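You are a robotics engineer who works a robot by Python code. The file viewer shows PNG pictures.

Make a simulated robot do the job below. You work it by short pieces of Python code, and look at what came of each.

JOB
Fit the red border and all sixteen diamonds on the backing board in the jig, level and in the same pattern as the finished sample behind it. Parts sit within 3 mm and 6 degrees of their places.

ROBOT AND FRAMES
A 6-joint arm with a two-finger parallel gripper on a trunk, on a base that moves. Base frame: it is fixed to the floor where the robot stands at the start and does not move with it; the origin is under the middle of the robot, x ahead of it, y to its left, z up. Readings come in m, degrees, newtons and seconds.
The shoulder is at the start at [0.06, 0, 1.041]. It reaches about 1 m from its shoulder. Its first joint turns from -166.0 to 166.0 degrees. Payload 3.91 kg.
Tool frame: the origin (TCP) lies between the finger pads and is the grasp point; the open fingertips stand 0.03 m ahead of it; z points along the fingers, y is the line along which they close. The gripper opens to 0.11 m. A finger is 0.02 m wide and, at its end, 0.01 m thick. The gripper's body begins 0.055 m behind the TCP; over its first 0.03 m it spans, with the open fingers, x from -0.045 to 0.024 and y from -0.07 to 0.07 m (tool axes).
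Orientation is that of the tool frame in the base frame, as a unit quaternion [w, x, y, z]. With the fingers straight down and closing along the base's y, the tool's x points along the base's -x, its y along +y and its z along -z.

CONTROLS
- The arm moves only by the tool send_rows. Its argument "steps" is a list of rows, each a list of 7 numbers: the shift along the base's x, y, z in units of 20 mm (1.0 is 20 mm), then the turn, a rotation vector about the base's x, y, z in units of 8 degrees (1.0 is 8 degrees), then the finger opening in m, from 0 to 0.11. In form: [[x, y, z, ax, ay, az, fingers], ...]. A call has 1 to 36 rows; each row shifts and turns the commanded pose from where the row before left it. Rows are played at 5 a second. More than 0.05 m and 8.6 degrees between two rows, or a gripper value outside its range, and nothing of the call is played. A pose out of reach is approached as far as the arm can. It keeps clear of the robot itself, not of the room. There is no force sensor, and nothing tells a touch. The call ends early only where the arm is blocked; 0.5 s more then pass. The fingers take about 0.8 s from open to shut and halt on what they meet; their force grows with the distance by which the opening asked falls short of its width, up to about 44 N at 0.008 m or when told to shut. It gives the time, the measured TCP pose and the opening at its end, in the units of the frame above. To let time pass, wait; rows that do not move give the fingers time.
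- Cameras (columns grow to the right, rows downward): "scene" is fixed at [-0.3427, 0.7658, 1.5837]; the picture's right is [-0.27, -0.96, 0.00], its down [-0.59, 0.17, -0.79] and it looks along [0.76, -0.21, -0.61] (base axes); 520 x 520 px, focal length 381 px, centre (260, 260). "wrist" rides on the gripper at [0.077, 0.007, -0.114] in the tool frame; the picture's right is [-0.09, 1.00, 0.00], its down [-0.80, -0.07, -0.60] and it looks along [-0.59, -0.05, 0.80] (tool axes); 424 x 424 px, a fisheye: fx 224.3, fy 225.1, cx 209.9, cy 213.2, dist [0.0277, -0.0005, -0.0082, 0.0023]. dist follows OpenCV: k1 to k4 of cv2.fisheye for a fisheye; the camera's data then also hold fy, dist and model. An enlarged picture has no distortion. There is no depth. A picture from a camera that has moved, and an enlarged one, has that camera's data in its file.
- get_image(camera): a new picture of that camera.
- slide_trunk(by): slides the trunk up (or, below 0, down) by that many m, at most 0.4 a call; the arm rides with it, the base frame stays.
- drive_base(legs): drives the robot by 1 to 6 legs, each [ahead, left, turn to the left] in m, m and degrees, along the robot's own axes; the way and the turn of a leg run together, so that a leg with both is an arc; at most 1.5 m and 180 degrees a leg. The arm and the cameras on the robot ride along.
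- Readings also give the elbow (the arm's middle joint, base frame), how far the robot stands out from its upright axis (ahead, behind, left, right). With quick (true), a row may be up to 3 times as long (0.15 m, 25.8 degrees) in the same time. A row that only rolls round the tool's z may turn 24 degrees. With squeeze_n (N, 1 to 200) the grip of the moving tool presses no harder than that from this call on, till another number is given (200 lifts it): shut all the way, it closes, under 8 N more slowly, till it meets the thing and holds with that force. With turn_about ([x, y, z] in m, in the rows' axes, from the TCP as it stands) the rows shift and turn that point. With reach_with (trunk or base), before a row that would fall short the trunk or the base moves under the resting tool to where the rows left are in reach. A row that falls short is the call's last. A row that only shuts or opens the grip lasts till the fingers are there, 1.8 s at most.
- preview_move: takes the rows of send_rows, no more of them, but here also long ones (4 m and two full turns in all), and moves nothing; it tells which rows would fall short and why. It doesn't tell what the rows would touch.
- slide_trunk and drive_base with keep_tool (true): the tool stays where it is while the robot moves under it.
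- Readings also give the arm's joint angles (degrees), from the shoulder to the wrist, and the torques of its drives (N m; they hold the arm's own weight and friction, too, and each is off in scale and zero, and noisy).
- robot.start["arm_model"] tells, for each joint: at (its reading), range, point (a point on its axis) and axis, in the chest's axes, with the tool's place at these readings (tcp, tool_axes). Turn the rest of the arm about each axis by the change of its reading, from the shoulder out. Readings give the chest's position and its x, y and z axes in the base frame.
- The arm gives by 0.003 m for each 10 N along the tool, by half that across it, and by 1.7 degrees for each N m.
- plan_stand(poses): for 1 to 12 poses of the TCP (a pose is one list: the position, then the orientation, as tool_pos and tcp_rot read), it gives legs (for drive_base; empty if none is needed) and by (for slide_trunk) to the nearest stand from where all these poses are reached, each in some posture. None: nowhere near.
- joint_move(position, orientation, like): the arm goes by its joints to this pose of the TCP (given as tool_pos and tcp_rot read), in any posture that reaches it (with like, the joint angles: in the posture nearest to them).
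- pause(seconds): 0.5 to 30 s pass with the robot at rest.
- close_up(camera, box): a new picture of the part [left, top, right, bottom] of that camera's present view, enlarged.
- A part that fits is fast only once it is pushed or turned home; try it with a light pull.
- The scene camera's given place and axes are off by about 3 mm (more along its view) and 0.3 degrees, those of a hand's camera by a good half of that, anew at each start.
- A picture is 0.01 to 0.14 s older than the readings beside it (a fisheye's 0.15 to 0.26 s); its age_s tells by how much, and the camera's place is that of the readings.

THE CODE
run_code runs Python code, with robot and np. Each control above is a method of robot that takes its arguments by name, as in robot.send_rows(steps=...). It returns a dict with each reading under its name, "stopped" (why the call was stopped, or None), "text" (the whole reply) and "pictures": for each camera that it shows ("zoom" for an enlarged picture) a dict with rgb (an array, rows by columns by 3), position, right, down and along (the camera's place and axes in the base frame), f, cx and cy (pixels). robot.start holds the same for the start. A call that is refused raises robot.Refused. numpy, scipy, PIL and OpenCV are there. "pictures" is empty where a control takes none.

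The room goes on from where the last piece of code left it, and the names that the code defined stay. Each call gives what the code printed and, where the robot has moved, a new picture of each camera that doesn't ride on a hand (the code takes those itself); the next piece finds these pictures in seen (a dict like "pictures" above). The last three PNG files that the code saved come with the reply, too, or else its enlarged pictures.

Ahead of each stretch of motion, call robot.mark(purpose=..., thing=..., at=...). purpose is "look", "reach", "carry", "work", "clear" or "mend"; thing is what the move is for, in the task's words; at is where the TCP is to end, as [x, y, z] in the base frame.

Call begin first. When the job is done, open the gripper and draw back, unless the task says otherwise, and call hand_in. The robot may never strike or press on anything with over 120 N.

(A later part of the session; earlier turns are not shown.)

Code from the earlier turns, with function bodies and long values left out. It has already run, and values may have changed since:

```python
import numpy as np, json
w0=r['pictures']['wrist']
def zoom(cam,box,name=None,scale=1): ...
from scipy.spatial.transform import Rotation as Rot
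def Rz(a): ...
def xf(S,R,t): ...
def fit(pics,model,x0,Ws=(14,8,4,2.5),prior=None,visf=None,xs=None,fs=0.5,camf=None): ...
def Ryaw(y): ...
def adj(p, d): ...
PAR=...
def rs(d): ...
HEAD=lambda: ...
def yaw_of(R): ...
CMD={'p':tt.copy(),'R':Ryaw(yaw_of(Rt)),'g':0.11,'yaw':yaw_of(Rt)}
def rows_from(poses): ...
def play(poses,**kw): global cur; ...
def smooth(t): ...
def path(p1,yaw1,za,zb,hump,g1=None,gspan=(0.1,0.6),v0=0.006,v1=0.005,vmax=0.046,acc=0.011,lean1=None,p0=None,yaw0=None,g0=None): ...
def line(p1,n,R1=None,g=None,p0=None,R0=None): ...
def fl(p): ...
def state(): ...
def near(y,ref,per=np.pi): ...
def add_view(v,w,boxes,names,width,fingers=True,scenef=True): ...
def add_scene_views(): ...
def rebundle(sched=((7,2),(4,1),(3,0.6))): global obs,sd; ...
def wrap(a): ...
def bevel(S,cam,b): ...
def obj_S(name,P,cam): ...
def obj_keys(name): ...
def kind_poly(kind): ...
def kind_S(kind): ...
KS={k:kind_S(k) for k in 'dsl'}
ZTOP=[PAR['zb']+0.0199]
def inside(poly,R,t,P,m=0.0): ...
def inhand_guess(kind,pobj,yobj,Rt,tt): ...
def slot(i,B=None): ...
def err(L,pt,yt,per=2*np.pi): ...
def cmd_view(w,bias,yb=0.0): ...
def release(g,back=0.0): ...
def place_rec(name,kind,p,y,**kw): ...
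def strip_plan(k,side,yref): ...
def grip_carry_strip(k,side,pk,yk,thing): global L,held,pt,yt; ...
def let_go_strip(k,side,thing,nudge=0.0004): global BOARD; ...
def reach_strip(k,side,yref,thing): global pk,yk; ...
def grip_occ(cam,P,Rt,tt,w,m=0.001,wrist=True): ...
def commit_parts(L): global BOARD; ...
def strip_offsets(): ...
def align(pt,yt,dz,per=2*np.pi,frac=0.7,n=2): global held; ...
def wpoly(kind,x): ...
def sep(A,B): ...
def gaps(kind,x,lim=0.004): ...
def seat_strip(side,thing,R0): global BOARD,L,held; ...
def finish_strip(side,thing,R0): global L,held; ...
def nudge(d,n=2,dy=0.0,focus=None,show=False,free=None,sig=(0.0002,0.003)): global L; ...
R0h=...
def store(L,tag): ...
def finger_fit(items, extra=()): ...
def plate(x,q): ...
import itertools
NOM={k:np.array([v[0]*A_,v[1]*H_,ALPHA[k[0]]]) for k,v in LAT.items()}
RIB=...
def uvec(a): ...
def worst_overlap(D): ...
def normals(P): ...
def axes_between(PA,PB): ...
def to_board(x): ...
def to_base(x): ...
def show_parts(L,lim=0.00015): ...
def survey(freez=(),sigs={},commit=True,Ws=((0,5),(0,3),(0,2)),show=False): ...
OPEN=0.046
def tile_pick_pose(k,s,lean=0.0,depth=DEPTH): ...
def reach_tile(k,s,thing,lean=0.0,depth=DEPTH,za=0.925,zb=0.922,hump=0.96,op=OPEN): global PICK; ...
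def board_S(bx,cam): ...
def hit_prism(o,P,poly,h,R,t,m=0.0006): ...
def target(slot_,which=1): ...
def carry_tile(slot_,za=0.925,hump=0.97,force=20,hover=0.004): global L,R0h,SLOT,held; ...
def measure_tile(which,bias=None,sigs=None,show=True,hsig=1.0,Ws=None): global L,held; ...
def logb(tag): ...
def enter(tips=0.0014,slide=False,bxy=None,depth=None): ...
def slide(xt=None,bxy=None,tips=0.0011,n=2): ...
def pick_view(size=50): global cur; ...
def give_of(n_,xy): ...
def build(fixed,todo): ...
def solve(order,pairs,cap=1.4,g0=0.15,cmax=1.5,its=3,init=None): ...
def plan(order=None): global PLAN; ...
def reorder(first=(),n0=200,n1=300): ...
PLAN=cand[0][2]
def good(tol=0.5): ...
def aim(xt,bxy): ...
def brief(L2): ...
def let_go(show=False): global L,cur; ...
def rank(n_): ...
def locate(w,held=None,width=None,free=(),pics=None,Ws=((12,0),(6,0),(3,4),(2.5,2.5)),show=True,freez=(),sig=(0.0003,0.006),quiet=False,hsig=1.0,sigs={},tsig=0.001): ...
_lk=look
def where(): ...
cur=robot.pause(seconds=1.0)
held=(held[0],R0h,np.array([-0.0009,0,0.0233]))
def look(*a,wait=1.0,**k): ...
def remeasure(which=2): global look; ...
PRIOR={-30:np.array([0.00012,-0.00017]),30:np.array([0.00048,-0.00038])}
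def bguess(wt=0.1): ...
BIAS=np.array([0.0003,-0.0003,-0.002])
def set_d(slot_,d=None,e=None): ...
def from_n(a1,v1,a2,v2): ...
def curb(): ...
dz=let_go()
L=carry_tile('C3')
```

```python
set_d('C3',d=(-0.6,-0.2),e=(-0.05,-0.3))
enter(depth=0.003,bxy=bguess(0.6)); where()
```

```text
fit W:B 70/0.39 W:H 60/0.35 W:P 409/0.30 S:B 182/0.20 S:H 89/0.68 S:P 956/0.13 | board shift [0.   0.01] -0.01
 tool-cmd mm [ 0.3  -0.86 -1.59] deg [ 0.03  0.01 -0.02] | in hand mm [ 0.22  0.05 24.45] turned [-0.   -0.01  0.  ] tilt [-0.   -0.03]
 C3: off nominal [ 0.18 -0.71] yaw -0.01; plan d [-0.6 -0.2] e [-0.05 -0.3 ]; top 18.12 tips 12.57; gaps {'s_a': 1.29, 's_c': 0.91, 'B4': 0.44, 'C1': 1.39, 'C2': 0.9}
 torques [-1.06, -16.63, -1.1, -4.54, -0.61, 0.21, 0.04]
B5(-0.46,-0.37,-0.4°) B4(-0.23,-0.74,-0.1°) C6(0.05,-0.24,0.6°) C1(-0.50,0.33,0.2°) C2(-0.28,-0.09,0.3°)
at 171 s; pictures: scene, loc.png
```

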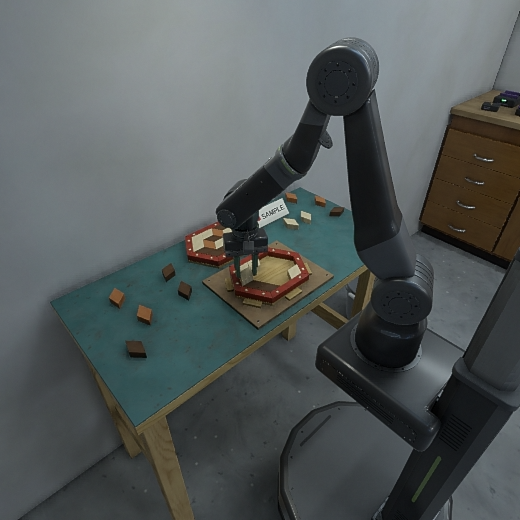

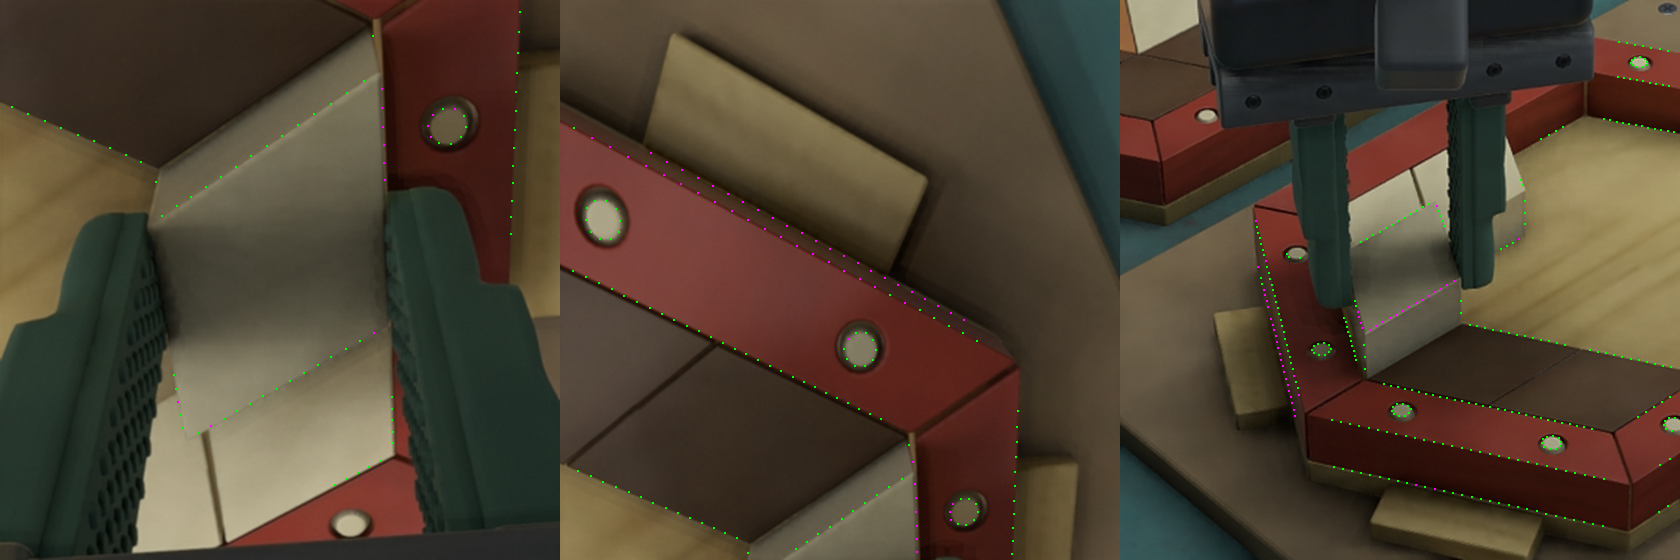

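```python
HS=0.25
_mt=measure_tile
def measure_tile(which,bias=None,hsig=None,**k): return _mt(which,bias=bias,hsig=HS if hsig is None else hsig,**k)
def sink(d,bxy,tips=0.0013,over=None):
    """from within the layer: down to the release height and over to d (board frame, mm); over: first press on to this offset"""
    set_d(SLOT,d); xy2,R2=aim(target(SLOT,1),bxy); b=L['tool'][1]-CMD['p']; dz=max(L['tipz']-ZTOP[0]-tips,0); p0=CMD['p'].copy(); n=int(np.ceil(dz/0.0036)); tr=[]
    xo=xy2 if over is None else aim(to_base(NOM[SLOT]+np.r_[np.array(over)/1000,0]),bxy)[0]
    for i in range(1,n+1): f=max(0,(i-n+2)/3); tr.append((np.r_[p0[:2]+(xo-p0[:2])*f*0.8,p0[2]-(dz-0.0004)*i/n],R2,CMD['g']))
    tr.append((np.r_[xo,p0[2]-dz],R2,CMD['g']))
    if over is not None: tr+=[tr[-1],(np.r_[xy2,p0[2]-dz],R2,CMD['g'])]
    play(tr); measure_tile(1,bias=np.r_[bxy,b[2]]); logb('sink'); print(' torques',cur['joint torques'])
held=(held[0],R0h,np.array([0.0,0,0.0245]))
sink((-0.7,-0.15),bguess(0.8)); where()
```

```text
fit W:B 59/0.28 W:H 57/0.22 W:P 396/0.31 S:B 171/0.18 S:H 73/0.41 S:P 938/0.13 | board shift [-0.02 -0.02] 0.01
 tool-cmd mm [ 0.52 -0.68 -1.88] deg [ 0.01  0.01 -0.  ] | in hand mm [ 0.08  0.04 24.56] turned [-0. -0.  0.] tilt [ 0.01 -0.01]
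 C3: off nominal [-0.53  0.23] yaw -0.01; plan d [-0.7  -0.15] e [-0.05 -0.3 ]; top 6.46 tips 1.02; gaps {'s_a': 0.12, 's_c': 1.32, 'B4': 1.19, 'C1': 0.45, 'C2': 0.99}
 torques [-1.02, -16.95, -1.2, -4.4, -0.58, 0.21, 0.02]
B5(-0.47,-0.37,-0.3°) B4(-0.27,-0.61,-0.2°) C6(0.01,-0.25,0.7°) C1(-0.47,0.31,0.1°) C2(-0.29,-0.08,0.3°)
at 173 s; pictures: scene, loc.png
```

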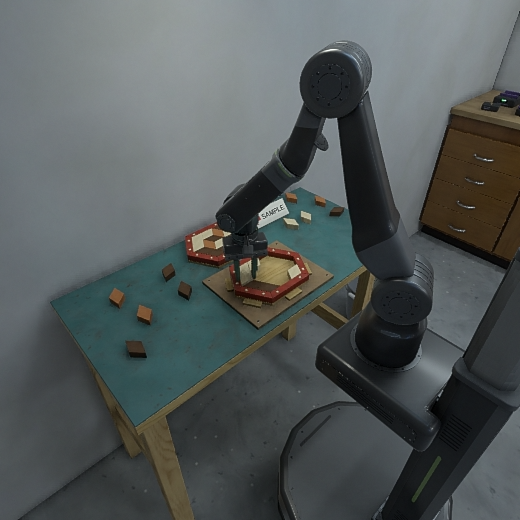

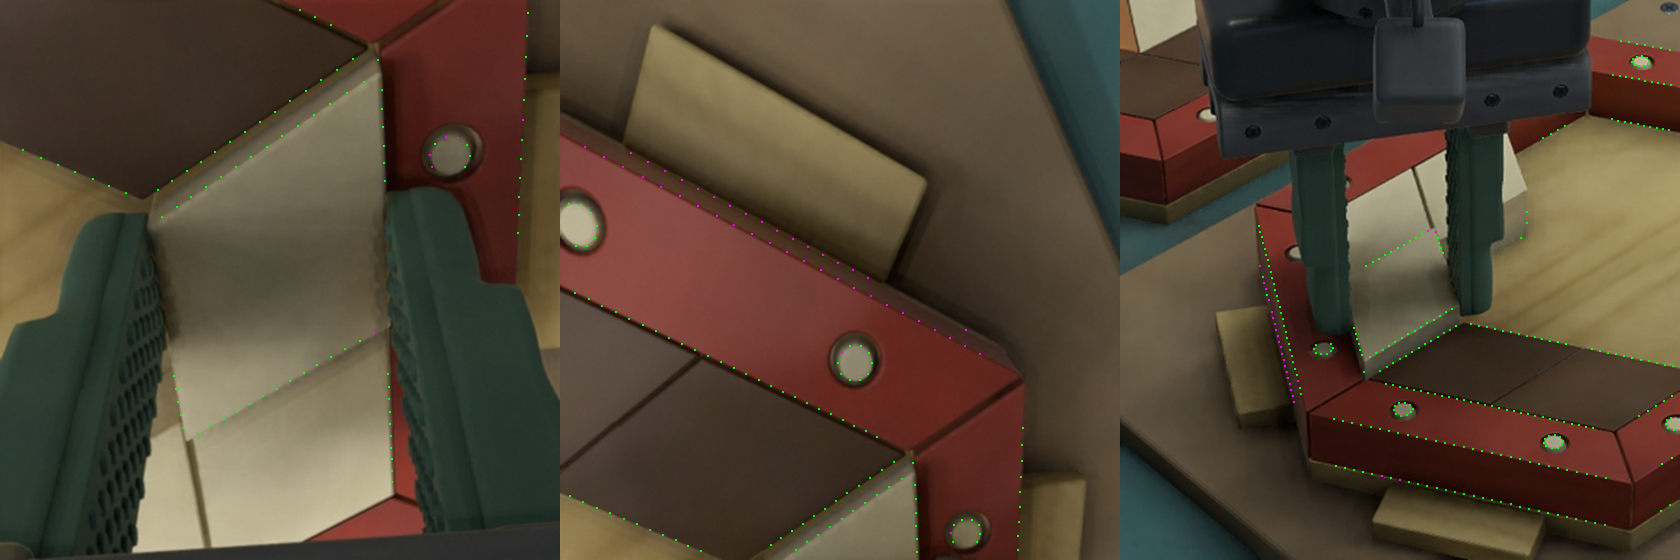

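```python
def slack(fixed,b,n):
    """how far placed diamond b can go along -n before it meets another placed part (mm)"""
    kind,x=fixed[b]; others=[wpoly(*v) for k,v in fixed.items() if k!=b and np.linalg.norm(v[1][:2]-x[:2])<0.11]; P=wpoly(kind,x); s0_=[min(sep(P,Q),0) for Q in others]; g=0
    for dl in np.arange(0.05,1.01,0.05):
        if any(sep(P-n*dl/1000,Q)<s_-1e-5 for Q,s_ in zip(others,s0_)): break
        g=dl
    return g
def build(fixed,todo):
    NP={k:wpoly('d',NOM[k]) for k in todo}; pairs={}
    for a in todo:
        for b,(kind,x) in fixed.items():
            PB=wpoly(kind,x)
            if sep(NP[a],PB)<0.005:
                if kind=='d':
                    nb=[an for an,r in RIB if a in r and b in r and abs(r.index(a)-r.index(b))==1]
                    ax=[(n,g,max(slack(fixed,b,n)-0.1,0) if nb and abs(n@uvec(nb[0]))>0.99 else 0) for n,g in axes_between(PB,NP[a])]
                else: n=Rz(x[2])[:2,:2]@[0,-1.]; ax=[(n,((NP[a]@n).min()-(PB@n).max())*1000,give_of(b,NOM[a][:2]))]
                pairs[(b,a)]=ax
    for a,b in itertools.permutations(todo,2):
        if sep(NP[a],NP[b])<0.005: pairs[(a,b)]=[(n,g,0) for n,g in axes_between(NP[a],NP[b])]
    return pairs
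dz=let_go(); assert abs(dz)<0.0012
reach_tile('o_c',1,'orange diamond',lean=np.radians(-14),depth=0.0075,za=0.94,zb=0.945,hump=0.98)
pick_view(120)
survey(sigs={'C3':(0.0003,0.006)}); where(); G0=0.2; plan(); cand=reorder(['O3'],n0=120,n1=200)
```

```text
fit W:B 69/0.31 W:P 448/0.31 S:B 174/0.19 S:P 1008/0.14 | board shift [-0.    0.01] 0.0
 tool-cmd mm [ 0.66 -0.82 -1.4 ] deg [-0.03 -0.02 -0.01]
 moved: C3(0.64,-0.37,0.29°,z-0.32)
 C3 lies at [0.08 0.64] yaw 0.28 dz -0.32±0.52 {'s_a': 0.52, 's_c': 1.58, 'B4': 1.47, 'C1': -0.03, 'C2': 0.85}
reached o_c phi -34.4 18 rows
 read-cmd [-1.3 -0.8 -0.6] [-1.23, -28.81, -1.08, -7.21, -0.91, 0.02, 0.08]
 survey: board shift [ 0.07 -0.01 -0.01]
B5(-0.51,-0.40,-0.3°) B4(-0.27,-0.63,-0.2°) C6(0.03,-0.31,0.7°) C1(-0.45,0.30,0.1°) C2(-0.24,-0.10,0.3°) C3(-0.02,0.67,0.3°)
 plan (1.6, 0.2) B1:1.11 B6:1.22 O1:1.04 C4:1.25 B3:0.89 O4:1.00 C5:0.89 | next O3 d [-0.55  0.15] e [ 1.4  -1.09]
-3.742 O3:1.50 O2:1.50 B6:1.22 B1:1.11 B2:1.50 O1:1.04 C4:1.25 B3:0.89 O4:1.00 C5:0.89
-3.124 O3:0.69 B1:1.50 O1:1.50 C4:1.50 B2:1.28 C5:1.50 O2:0.45 B3:0.76 B6:1.06 O4:0.88
-3.149 O3:0.69 B1:1.50 O1:1.50 B2:1.28 C5:1.50 C4:1.50 B6:1.05 O4:0.87 B3:0.89 O2:0.45
at 180 s; pictures: scene, m.png
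```

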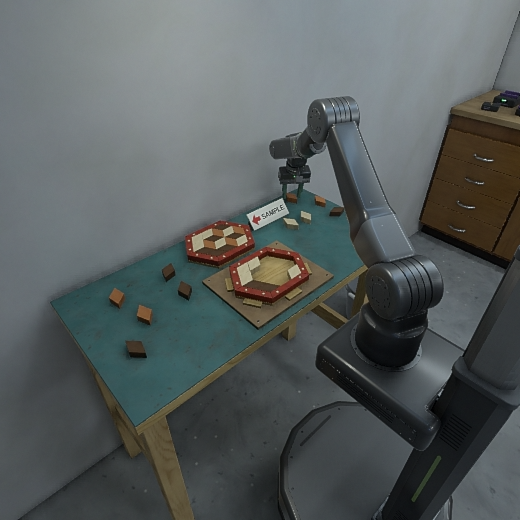

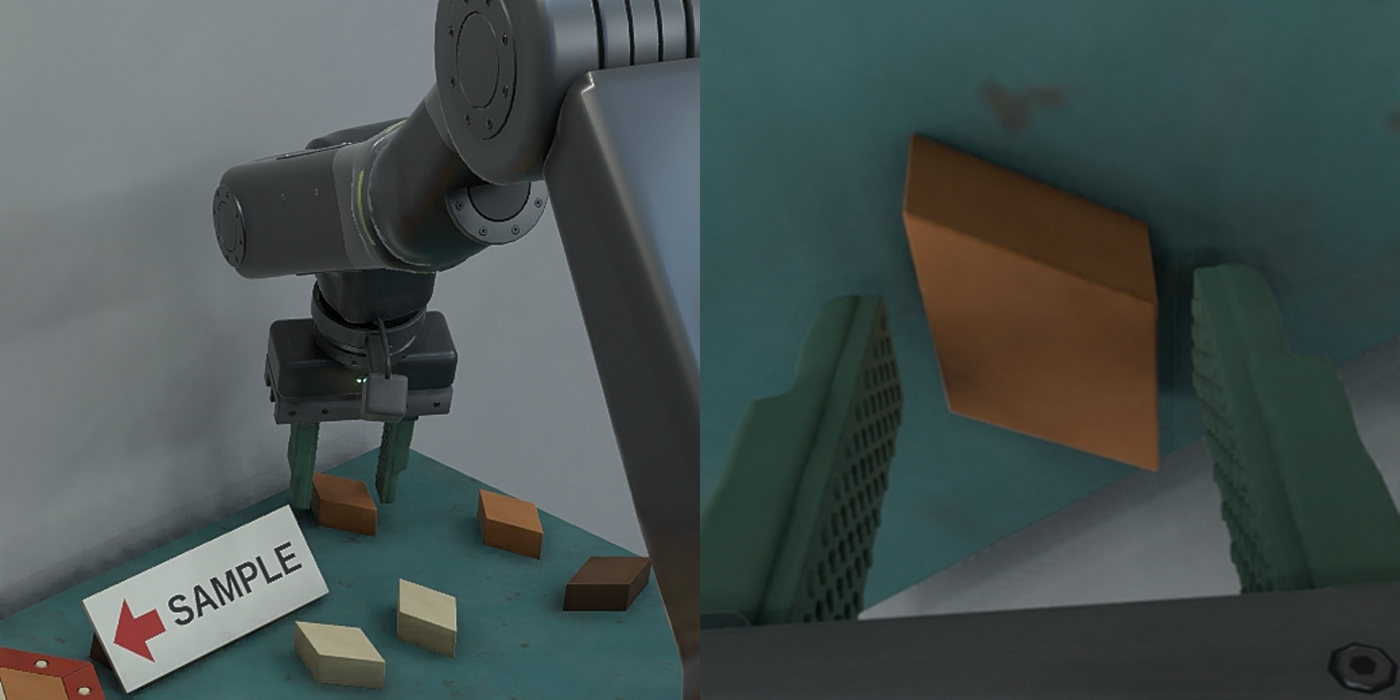

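```python
def inhand_fit():
    w=dict(w0)|cmd_view(w0,BIAS); p=dict(zoom('wrist',[155,135,265,245]))|cmd_view(w0,BIAS); q=adj(p,np.array([PAR[f'W{i}'] for i in range(6)])); Rt,tt=CMD['R'],CMD['p']+BIAS
    mod=lambda x,q: bevel(xf(KS['d'],Rt@held[1],tt+Rt@[x[0],0.00004,x[1]]),q['position'],PAR['b'])
    x,inf=fit([q],mod,[held[2][0],held[2][2]],Ws=(14,7,3,2.5),visf=lambda S,q,sil:(S[4]==0)&~grip_occ(q['position'],S[0],Rt,tt,cur['grip_width'],0.0012),xs=[1e-3,1e-3])
    print(' at pick: in hand',(x*1000).round(2),inf['n'],round(inf['med'],2)); return np.array([x[0],0.00004,x[1]])
def carry_tile(slot_,za=0.925,hump=0.97,force=16,hover=0.0038):
    global held,L,R0h,SLOT
    k=PICK['k']; SLOT=slot_
    play([(CMD['p'],CMD['R'],0.0)],squeeze_n=force); print(' grip',cur['grip_width'],end=''); assert 0.031<cur['grip_width']<0.036
    held=inhand_guess('d',PICK['c'],PAR[k+'.a'],PICK['Rk'],PICK['pk']); R0h=held[1]; g=inhand_fit()
    if np.linalg.norm(g-held[2])<0.003: held=('d',R0h,g)
    e=target(slot_,2); y1=near(PICK['yk']+e[2]-PAR[k+'.a'],HEAD()); R1=Ryaw(y1)@Rot.from_rotvec([0,PICK['lean'],0]).as_matrix()
    top=np.r_[e[:2],ZTOP[0]+0.02+hover]; p1=top-R1@held[2]; b=np.r_[PRIOR[30 if y1>HEAD() else -30],-0.002]
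    tr=path(p1-b,y1,za,p1[2]+0.006,hump,lean1=[0,PICK['lean'],0]); pv=robot.preview_move(steps=rows_from(tr))['text']; assert 'every row' in pv,pv
    robot.mark(purpose='carry',thing=PICK['thing'],at=fl(p1-[0,0,0.016])); play(tr)
    print(' over',slot_,'phi',np.degrees(y1-HEAD()).round(1),len(tr),'rows'); measure_tile(2,bias=b,hsig=0.5); logb('arrive'); return L
L=carry_tile('O3',za=0.962,hump=0.99)
```

```text
grip 0.0337 at pick: in hand [-1.41 25.44] 37 0.25
 over O3 phi -30.0 18 rows
 fit W:H 87/0.49 W:P 615/0.22 W:B 119/0.17 S:B 200/0.21 S:H 69/0.16 S:P 976/0.16 | board shift [-0.03 -0.02] 0.03
 tool-cmd mm [ 0.54 -1.21 -1.3 ] deg [ 0.08  0.01 -0.13] | in hand mm [-1.94  0.04 25.81] turned [ 0.    0.01 -0.  ] tilt [ 0.02 -0.08]
 moved: B4(-0.23,-0.06,-0.00°) C3(-0.17,-0.01,0.02°)
 O3: off nominal [ 2.79 -0.6 ] yaw -0.16; plan d [-0.55  0.15] e [ 1.4  -1.09]; top 24.27 tips 17.37; gaps {'B5': 3.16, 'B4': 3.27, 'C1': 3.77, 'C2': 1.03, 'C3': 3.42}
at 187 s; pictures: scene, loc.png
```

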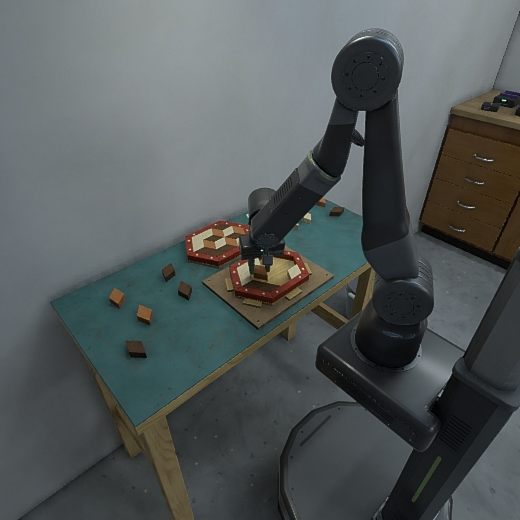

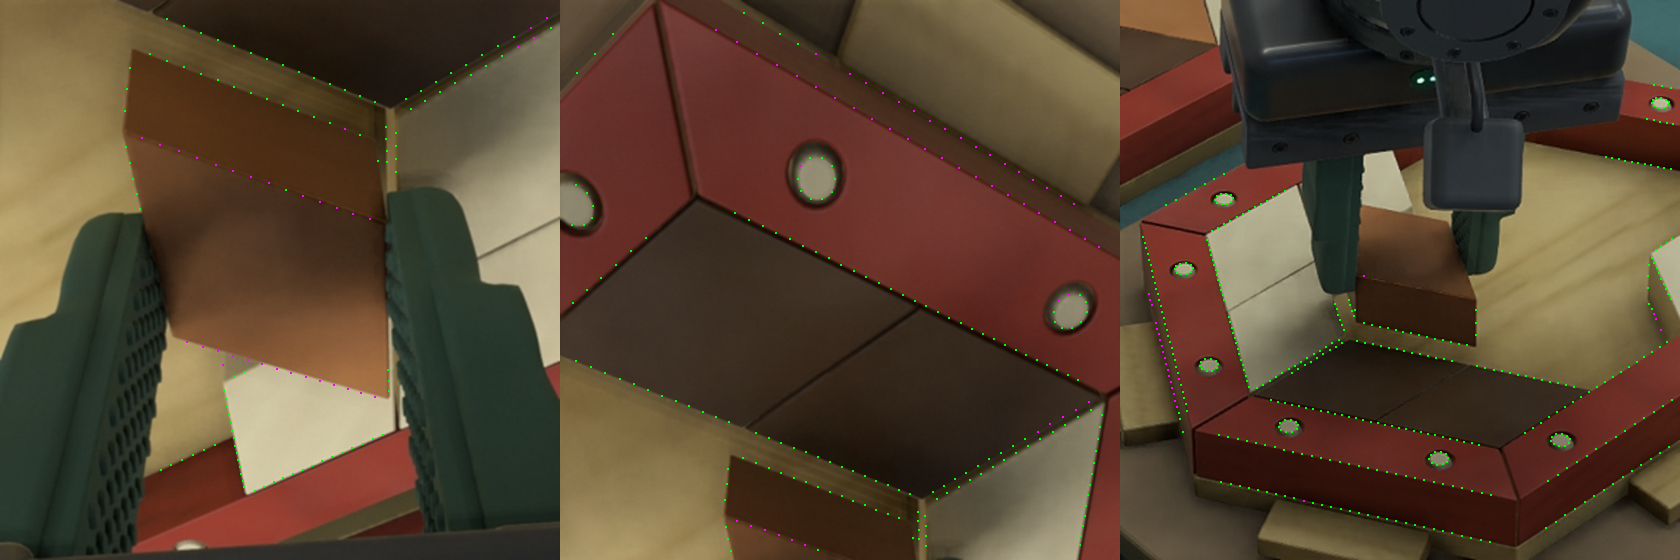

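```python
def set_in(e,over,d,bxy=None,tips=0.0011,squeeze=8):
    bxy=bguess(0.3) if bxy is None else bxy; set_d(SLOT,d,e); T_=lambda v: to_base(NOM[SLOT]+np.r_[np.array(v,float)/1000,0])
    xe,R1=aim(T_(e),bxy); xd,_=aim(T_(d),bxy); xo=xd if over is None else aim(T_(over),bxy)[0]
    z0=CMD['p'][2]; b=L['tool'][1]-CMD['p']; gap=L['held'][1][2]-ZTOP[0]-0.02; dz=L['tipz']-ZTOP[0]-tips+max(0,-0.0019-b[2])*0.6
    zs=[max(gap-0.003,0),max(gap-0.0012,0),gap+0.0006,gap+0.0033,gap+0.0066]; tr=[(np.r_[xe,z0-z],R1,CMD['g']) for z in zs]
    for f,z in((0.25,(zs[-1]+dz)/2),(0.65,dz-0.001),(1.0,dz-0.0003)): tr.append((np.r_[xe+(xo-xe)*f,z0-z],R1,CMD['g']))
    if over is not None: tr.append(tr[-1])
    tr.append((np.r_[xd,z0-dz],R1,CMD['g']))
    robot.mark(purpose='carry',thing=PICK['thing'],at=fl(tr[-1][0])); play(tr,squeeze_n=squeeze)
    measure_tile(1,bias=np.r_[bxy,b[2]]); logb('set'); print(' torques',cur['joint torques'],'grip',cur['grip_width']); where()
set_in((1.5,-1.0),(-2.0,-0.15),(-1.25,-0.1))
```

```text
fit W:H 48/0.56 W:P 520/0.25 W:B 97/0.23 S:B 177/0.20 S:P 878/0.18 | board shift [-0.02  0.02] 0.01
 tool-cmd mm [ 0.13 -1.21 -1.91] deg [ 0.08  0.05 -0.16] | in hand mm [-1.69  0.04 25.9 ] turned [-0. -0. -0.] tilt [ 0.05 -0.08]
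 moved: C3(-0.04,0.15,-0.11°)
 O3: off nominal [-0.71 -0.74] yaw -0.17; plan d [-1.25 -0.1 ] e [ 1.5 -1. ]; top 7.24 tips 0.49; gaps {'B5': 0.41, 'B4': 0.2, 'C1': 1.77, 'C2': 1.32, 'C3': 0.62}
 torques [-1.01, -14.36, -1.14, -3.13, -0.5, 0.18, 0.03] grip 0.0338
B5(-0.62,-0.46,-0.1°) B4(-0.32,-0.97,-0.1°) C6(0.03,-0.26,0.6°) C1(-0.44,0.34,0.1°) C2(-0.20,-0.15,0.3°) C3(-0.24,0.54,0.2°)
at 191 s; pictures: scene, loc.png
```

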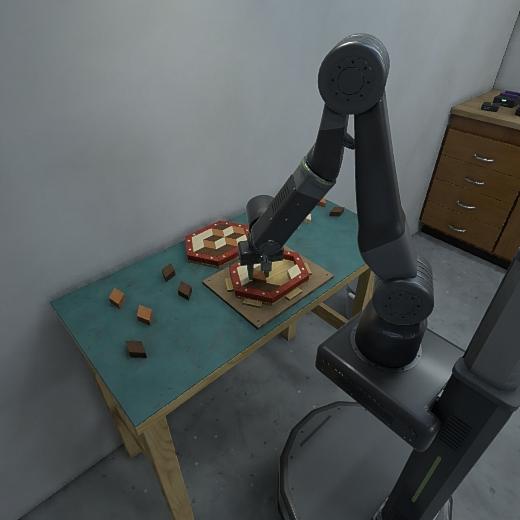

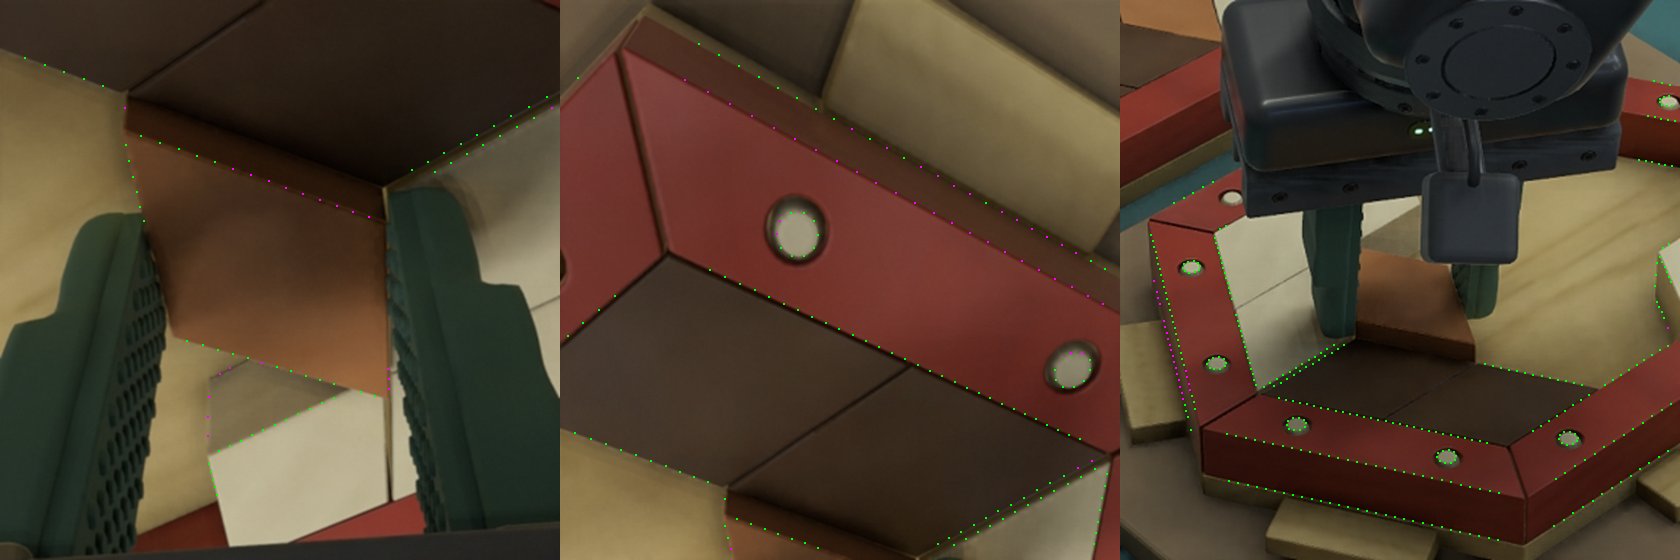

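```python
set_d('O3',(-1.15,0.0)); slide(bxy=curb(),tips=0.003,n=2); where()
```

```text
fit W:H 48/0.45 W:P 514/0.23 W:B 97/0.24 S:B 177/0.20 S:P 883/0.18 | board shift [ 0.01 -0.  ] 0.0
 tool-cmd mm [-0.11 -1.27 -2.36] deg [ 0.08  0.05 -0.16] | in hand mm [-1.62  0.04 25.89] turned [-0. -0. -0.] tilt [ 0.05 -0.08]
 O3: off nominal [-1.21 -0.31] yaw -0.16; plan d [-1.15  0.  ] e [ 1.5 -1. ]; top 6.79 tips 0.05; gaps {'B5': 0.84, 'B4': -0.07, 'C1': 1.34, 'C2': 1.51, 'C3': 0.02}
 torques [-1.15, -14.49, -1.03, -3.18, -0.5, 0.18, 0.04]
B5(-0.63,-0.47,-0.1°) B4(-0.32,-0.95,-0.0°) C6(0.03,-0.27,0.6°) C1(-0.44,0.35,0.1°) C2(-0.23,-0.17,0.3°) C3(-0.29,0.53,0.1°)
at 192 s; pictures: scene, loc.png
```

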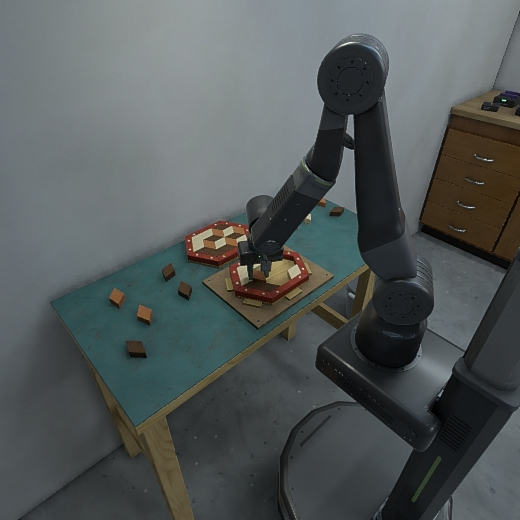

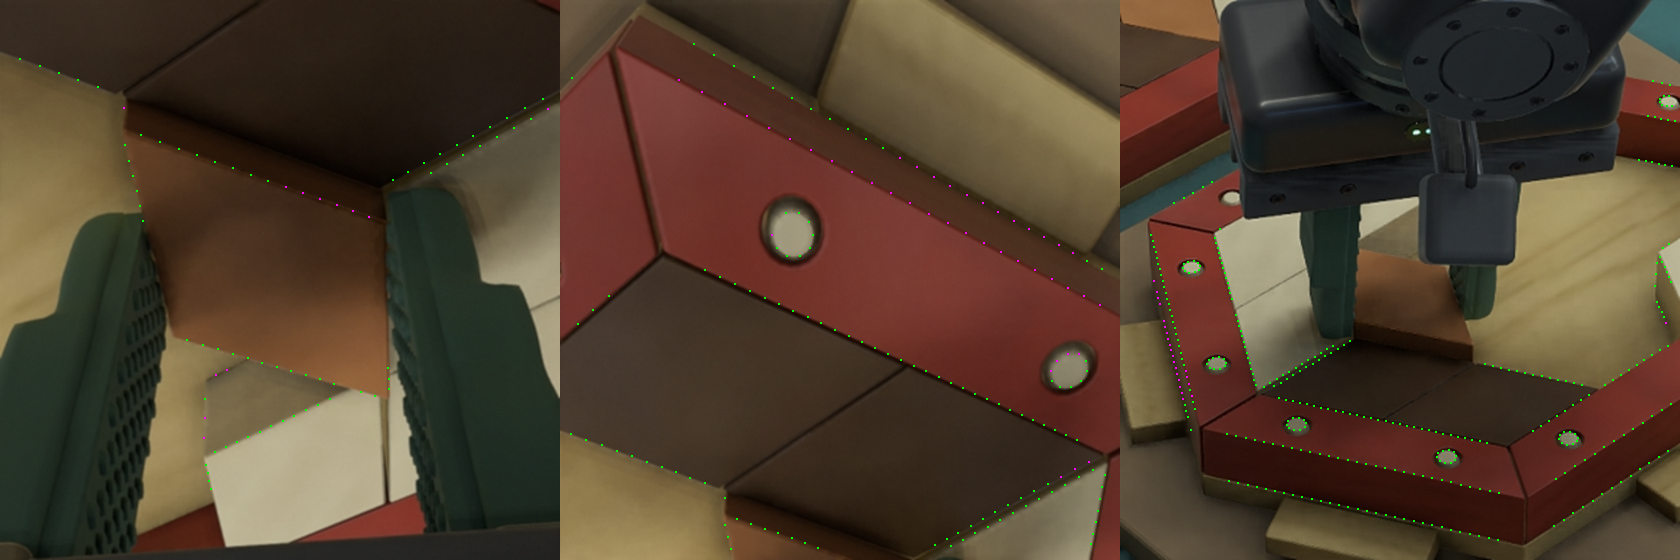

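```python
_lg=let_go
def let_go(show=False):
    up=0.0009-(L['tipz']-ZTOP[0])
    if up>0.0004:
        global play
        keep=play
        def play(tr,**k): p=CMD['p']+[0,0,up]; return keep([(p,CMD['R'],CMD['g']),(p,CMD['R'],OPEN)],**k)
        b=L['tool'][1]-CMD['p']
        try: return _lg(show)
        finally: play=keep
    return _lg(show)
dz=let_go(); assert abs(dz)<0.0012
reach_tile('o_d',1,'orange diamond',depth=0.006,za=0.93,hump=0.965); pick_view()
survey(sigs={'O3':(0.0003,0.006)}); where(); plan()
L=carry_tile('O2')
```

```text
fit W:P 593/0.25 W:B 86/0.21 S:B 178/0.19 S:P 925/0.18 | board shift [ 0.01 -0.  ] 0.0
 tool-cmd mm [-0.04 -1.06 -2.  ] deg [ 0.09 -0.02 -0.14]
 moved: O3(0.24,-0.36,0.46°,z0.16)
 O3 lies at [-0.79 -0.26] yaw 0.30 dz 0.16±0.70 {'B5': 0.89, 'B4': 0.34, 'C1': 1.3, 'C2': 1.34, 'C3': 0.35}
reached o_d phi -42.4 17 rows
 read-cmd [-2.4  0.1 -0. ] [-1.25, -29.18, -1.0, -7.12, -0.9, 0.18, 0.07]
 survey: board shift [ 0.05  0.01 -0.05]
 moved: B4(0.15,0.08,-0.04°)
B5(-0.60,-0.45,-0.0°) B4(-0.32,-0.76,-0.0°) C6(0.04,-0.31,0.6°) C1(-0.45,0.33,0.1°) C2(-0.22,-0.11,0.4°) C3(-0.39,0.57,0.1°) O3(-0.76,-0.22,0.2°)
 plan (1.6, 0.2) B1:1.09 B6:1.13 O1:1.15 C4:1.25 B3:0.92 O4:1.02 C5:0.90 | next O2 d [ 0.53 -0.14] e [-2.09  0.82]
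 grip 0.0337 at pick: in hand [-1.29 24.55] 37 0.37
 over O2 phi -30.0 15 rows
 fit W:B 68/0.28 W:H 92/0.46 W:P 505/0.23 S:B 192/0.18 S:H 132/0.28 S:P 1158/0.18 | board shift [-0.04 -0.02] 0.06
 tool-cmd mm [-0.64 -1.15 -1.38] deg [-0.01  0.02 -0.29] | in hand mm [-0.88  0.04 24.  ] turned [ 0.    0.01 -0.  ] tilt [0.03 0.01]
 moved: B4(-0.24,-0.12,0.04°)
 O2: off nominal [-1.76 -0.71] yaw -0.34; plan d [ 0.53 -0.14] e [-2.09  0.82]; top 24.97 tips 18.97; gaps {'s_b': 1.69, 's_d': 1.81, 'C6': -0.08}
at 206 s; pictures: scene, m.png, loc.png
```

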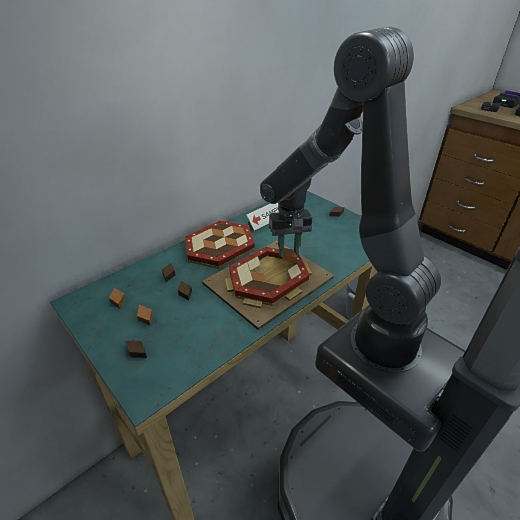

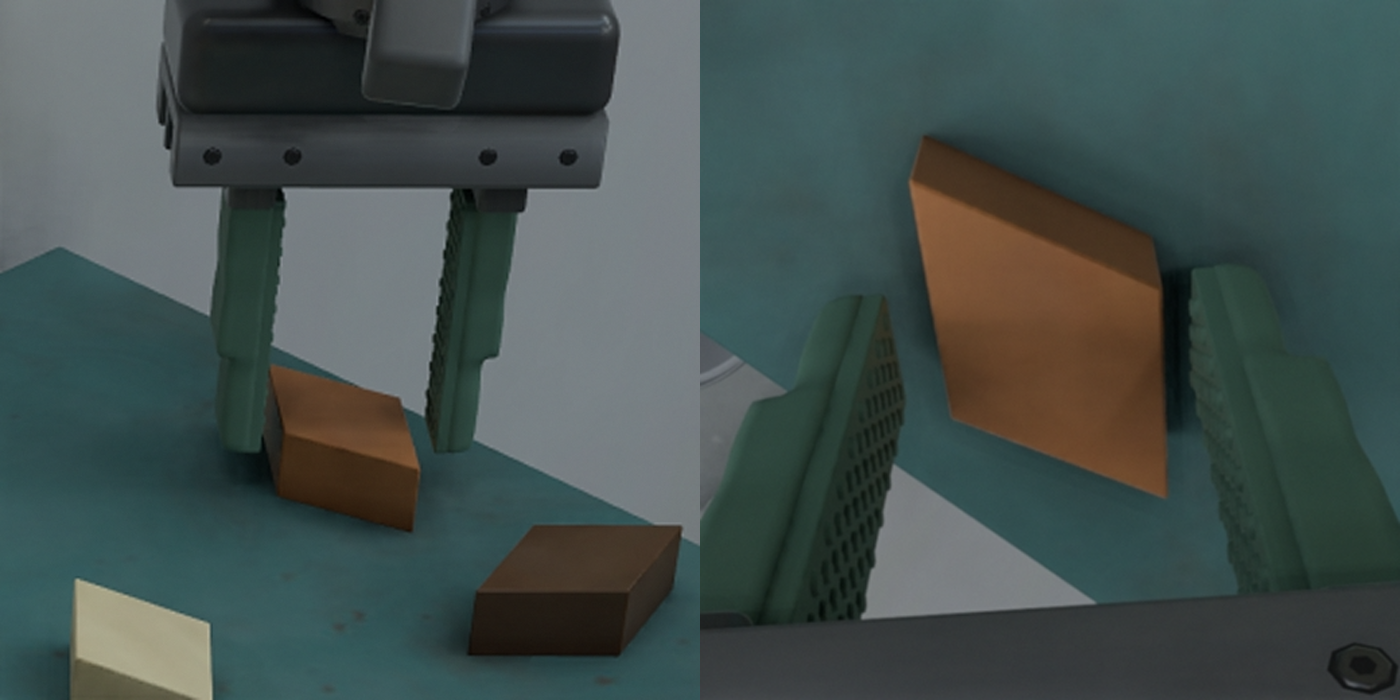

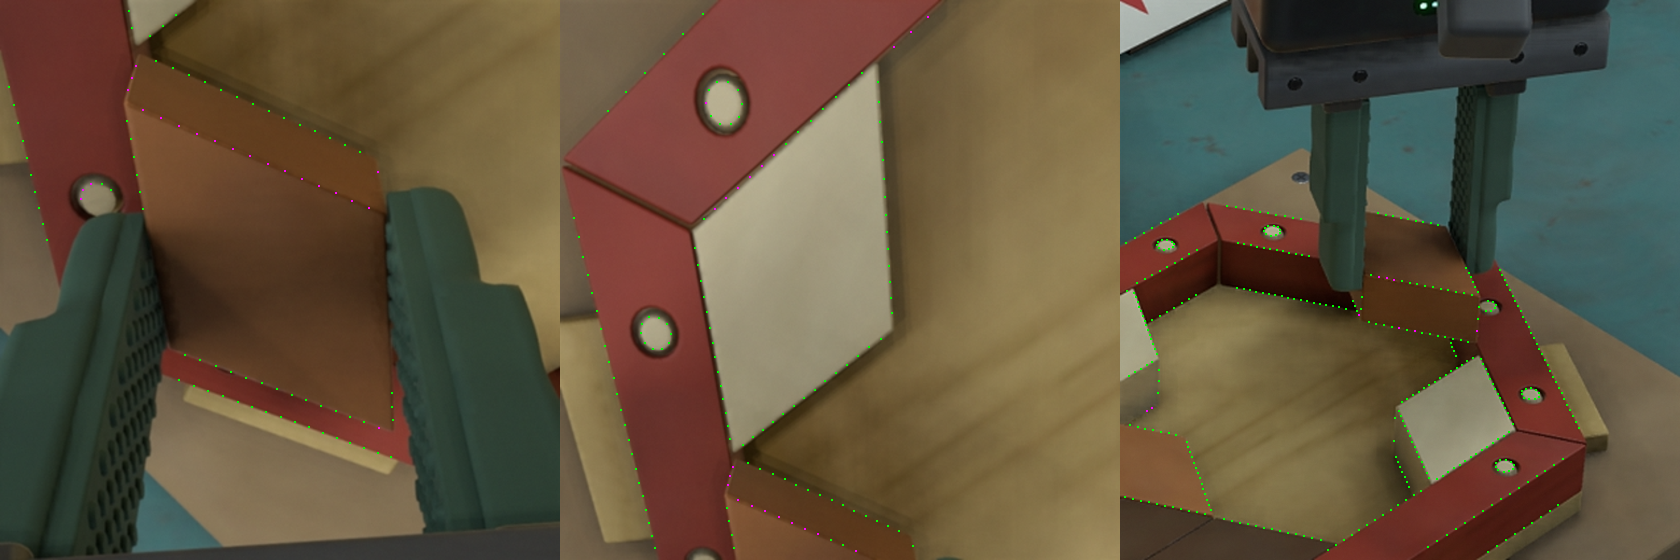

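```python
set_in((-2.1,0.9),(1.4,0.25),(0.7,0.05),bxy=bguess(0.6)); strip_offsets()
```

```text
fit W:B 50/0.17 W:H 81/0.34 W:P 426/0.33 S:B 192/0.17 S:H 118/0.31 S:P 1153/0.17 | board shift [ 0.59 -0.57] 0.04
 tool-cmd mm [ 0.34 -1.2  -2.4 ] deg [-0.03  0.05  0.03] | in hand mm [-0.82  0.04 23.9 ] turned [ 0.  0. -0.] tilt [0.05 0.03]
 moved: s_d(0.28,-0.18,0.02°)
 O2: off nominal [0.6  0.08] yaw -0.00; plan d [0.7  0.05] e [-2.1  0.9]; top 6.18 tips 0.07; gaps {'s_b': 0.08, 's_d': -0.12, 'C6': 1.28}
 torques [-0.96, -15.61, -1.03, -3.7, -0.59, 0.31, 0.03] grip 0.0339
B5(-0.60,-0.45,-0.0°) B4(-0.32,-1.08,0.0°) C6(0.04,-0.17,0.5°) C1(-0.58,0.39,0.1°) C2(-0.21,-0.03,0.4°) C3(-0.42,0.64,0.1°) O3(-0.78,-0.26,0.2°)
   l_a along, outward mm [-0.21  0.48] deg -0.16
   s_a along, outward mm [-0.14  0.16] deg 0.1
   l_b along, outward mm [-0.37  0.28] deg -0.02
   s_b along, outward mm [0.53 0.13] deg 0.02
   s_d along, outward mm [ 0.08 -0.01] deg 0.06
   s_c along, outward mm [-0.37  0.48] deg 0.06
at 209 s; pictures: scene, loc.png
```

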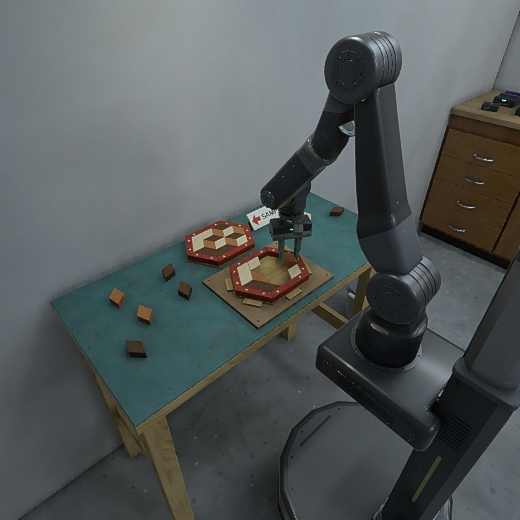

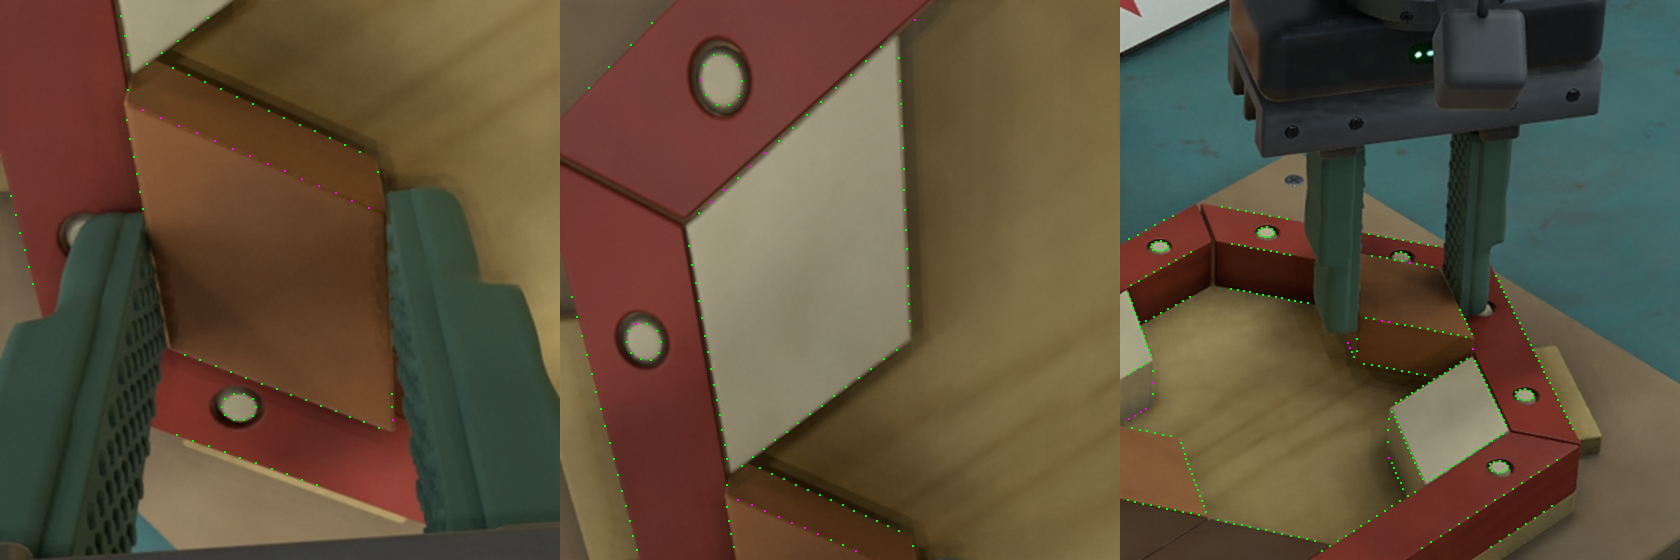

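```python
def set_in(e,over,d,bxy=None,tips=0.0012,squeeze=8):
    bxy=bguess(0.6) if bxy is None else bxy; set_d(SLOT,d,e); T_=lambda v: to_base(NOM[SLOT]+np.r_[np.array(v,float)/1000,0])
    xe,R1=aim(T_(e),bxy); xd,_=aim(T_(d),bxy); xo=xd if over is None else aim(T_(over),bxy)[0]
    z0=CMD['p'][2]; b=L['tool'][1]-CMD['p']; gap=L['held'][1][2]-ZTOP[0]-0.02; dz=L['tipz']-ZTOP[0]-tips-(b[2]+0.002)*0.7
    zs=[max(gap-0.003,0),max(gap-0.0012,0),gap+0.0006,gap+0.0033,gap+0.0066]; tr=[(np.r_[xe,z0-z],R1,CMD['g']) for z in zs]
    for f,z in((0.25,(zs[-1]+dz)/2),(0.65,dz-0.001),(1.0,dz-0.0003)): tr.append((np.r_[xe+(xo-xe)*f,z0-z],R1,CMD['g']))
    if over is not None: tr.append(tr[-1])
    tr.append((np.r_[xd,z0-dz],R1,CMD['g']))
    robot.mark(purpose='carry',thing=PICK['thing'],at=fl(tr[-1][0])); play(tr,squeeze_n=squeeze)
    measure_tile(1,bias=np.r_[bxy,-0.002]); logb('set'); print(' torques',cur['joint torques'],'grip',cur['grip_width']); where()
PRIOR={-30:np.array([0.0001,-0.0007]),30:np.array([0.0004,-0.0006])}
dz=let_go(); assert abs(dz)<0.0012
reach_tile('b_f',1,'brown diamond',depth=0.006); pick_view()
survey(sigs={'O2':(0.0003,0.006)}); where(); plan()
L=carry_tile('B2')
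```

```text
fit W:B 50/0.15 W:P 535/0.40 S:B 204/0.18 S:P 1295/0.16 | board shift [ 0.01 -0.02] -0.0
 tool-cmd mm [ 0.12 -1.22 -1.87] deg [-0.02  0.05  0.03]
 moved: O2(-0.19,0.05,0.24°,z-0.27)
 O2 lies at [ 0.46 -0.07] yaw 0.23 dz -0.27±0.24 {'s_b': -0.0, 's_d': 0.14, 'C6': 1.21}
reached b_f phi 47.1 15 rows
 read-cmd [-1.2 -1.  -0.4] [-1.33, -26.04, -0.98, -6.31, -0.84, 0.13, 0.08]
 survey: board shift [ 0.02  0.02 -0.02]
 moved: B4(0.28,0.14,-0.06°) O2(-0.18,0.03,-0.03°)
B5(-0.57,-0.43,-0.0°) B4(-0.32,-0.81,-0.1°) C6(0.05,-0.16,0.6°) C1(-0.58,0.33,0.1°) C2(-0.24,-0.07,0.4°) C3(-0.42,0.63,0.1°) O3(-0.78,-0.22,0.2°) O2(0.35,-0.21,0.2°)
 plan (1.6, 0.2) B1:1.01 B6:1.10 O1:1.29 C4:1.18 B3:0.78 O4:1.04 C5:0.78 | next B2 d [-1.35  0.1 ] e [ 1.12 -1.31]
 grip 0.0334 at pick: in hand [-0.3  24.55] 36 0.34
 over B2 phi 30.1 16 rows
 fit W:H 84/0.32 W:P 653/0.27 W:B 106/0.18 S:B 230/0.21 S:H 191/0.35 S:P 1366/0.17 | board shift [-0.04  0.01] 0.01
 tool-cmd mm [ 1.08 -0.85 -1.96] deg [-0.13 -0.03  0.16] | in hand mm [-0.49  0.04 24.18] turned [ 0.    0.02 -0.  ] tilt [-0.02  0.15]
 moved: B4(0.16,0.08,-0.01°) O3(-0.12,-0.13,0.07°) O2(-0.15,-0.02,-0.09°)
 B2: off nominal [ 1.64 -0.63] yaw 0.16; plan d [-1.35  0.1 ] e [ 1.12 -1.31]; top 24.21 tips 18.37; gaps {'C1': 3.01, 'C2': 0.92, 'C3': 3.14, 'O3': 2.34}
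at 222 s; pictures: scene, m.png, loc.png
```

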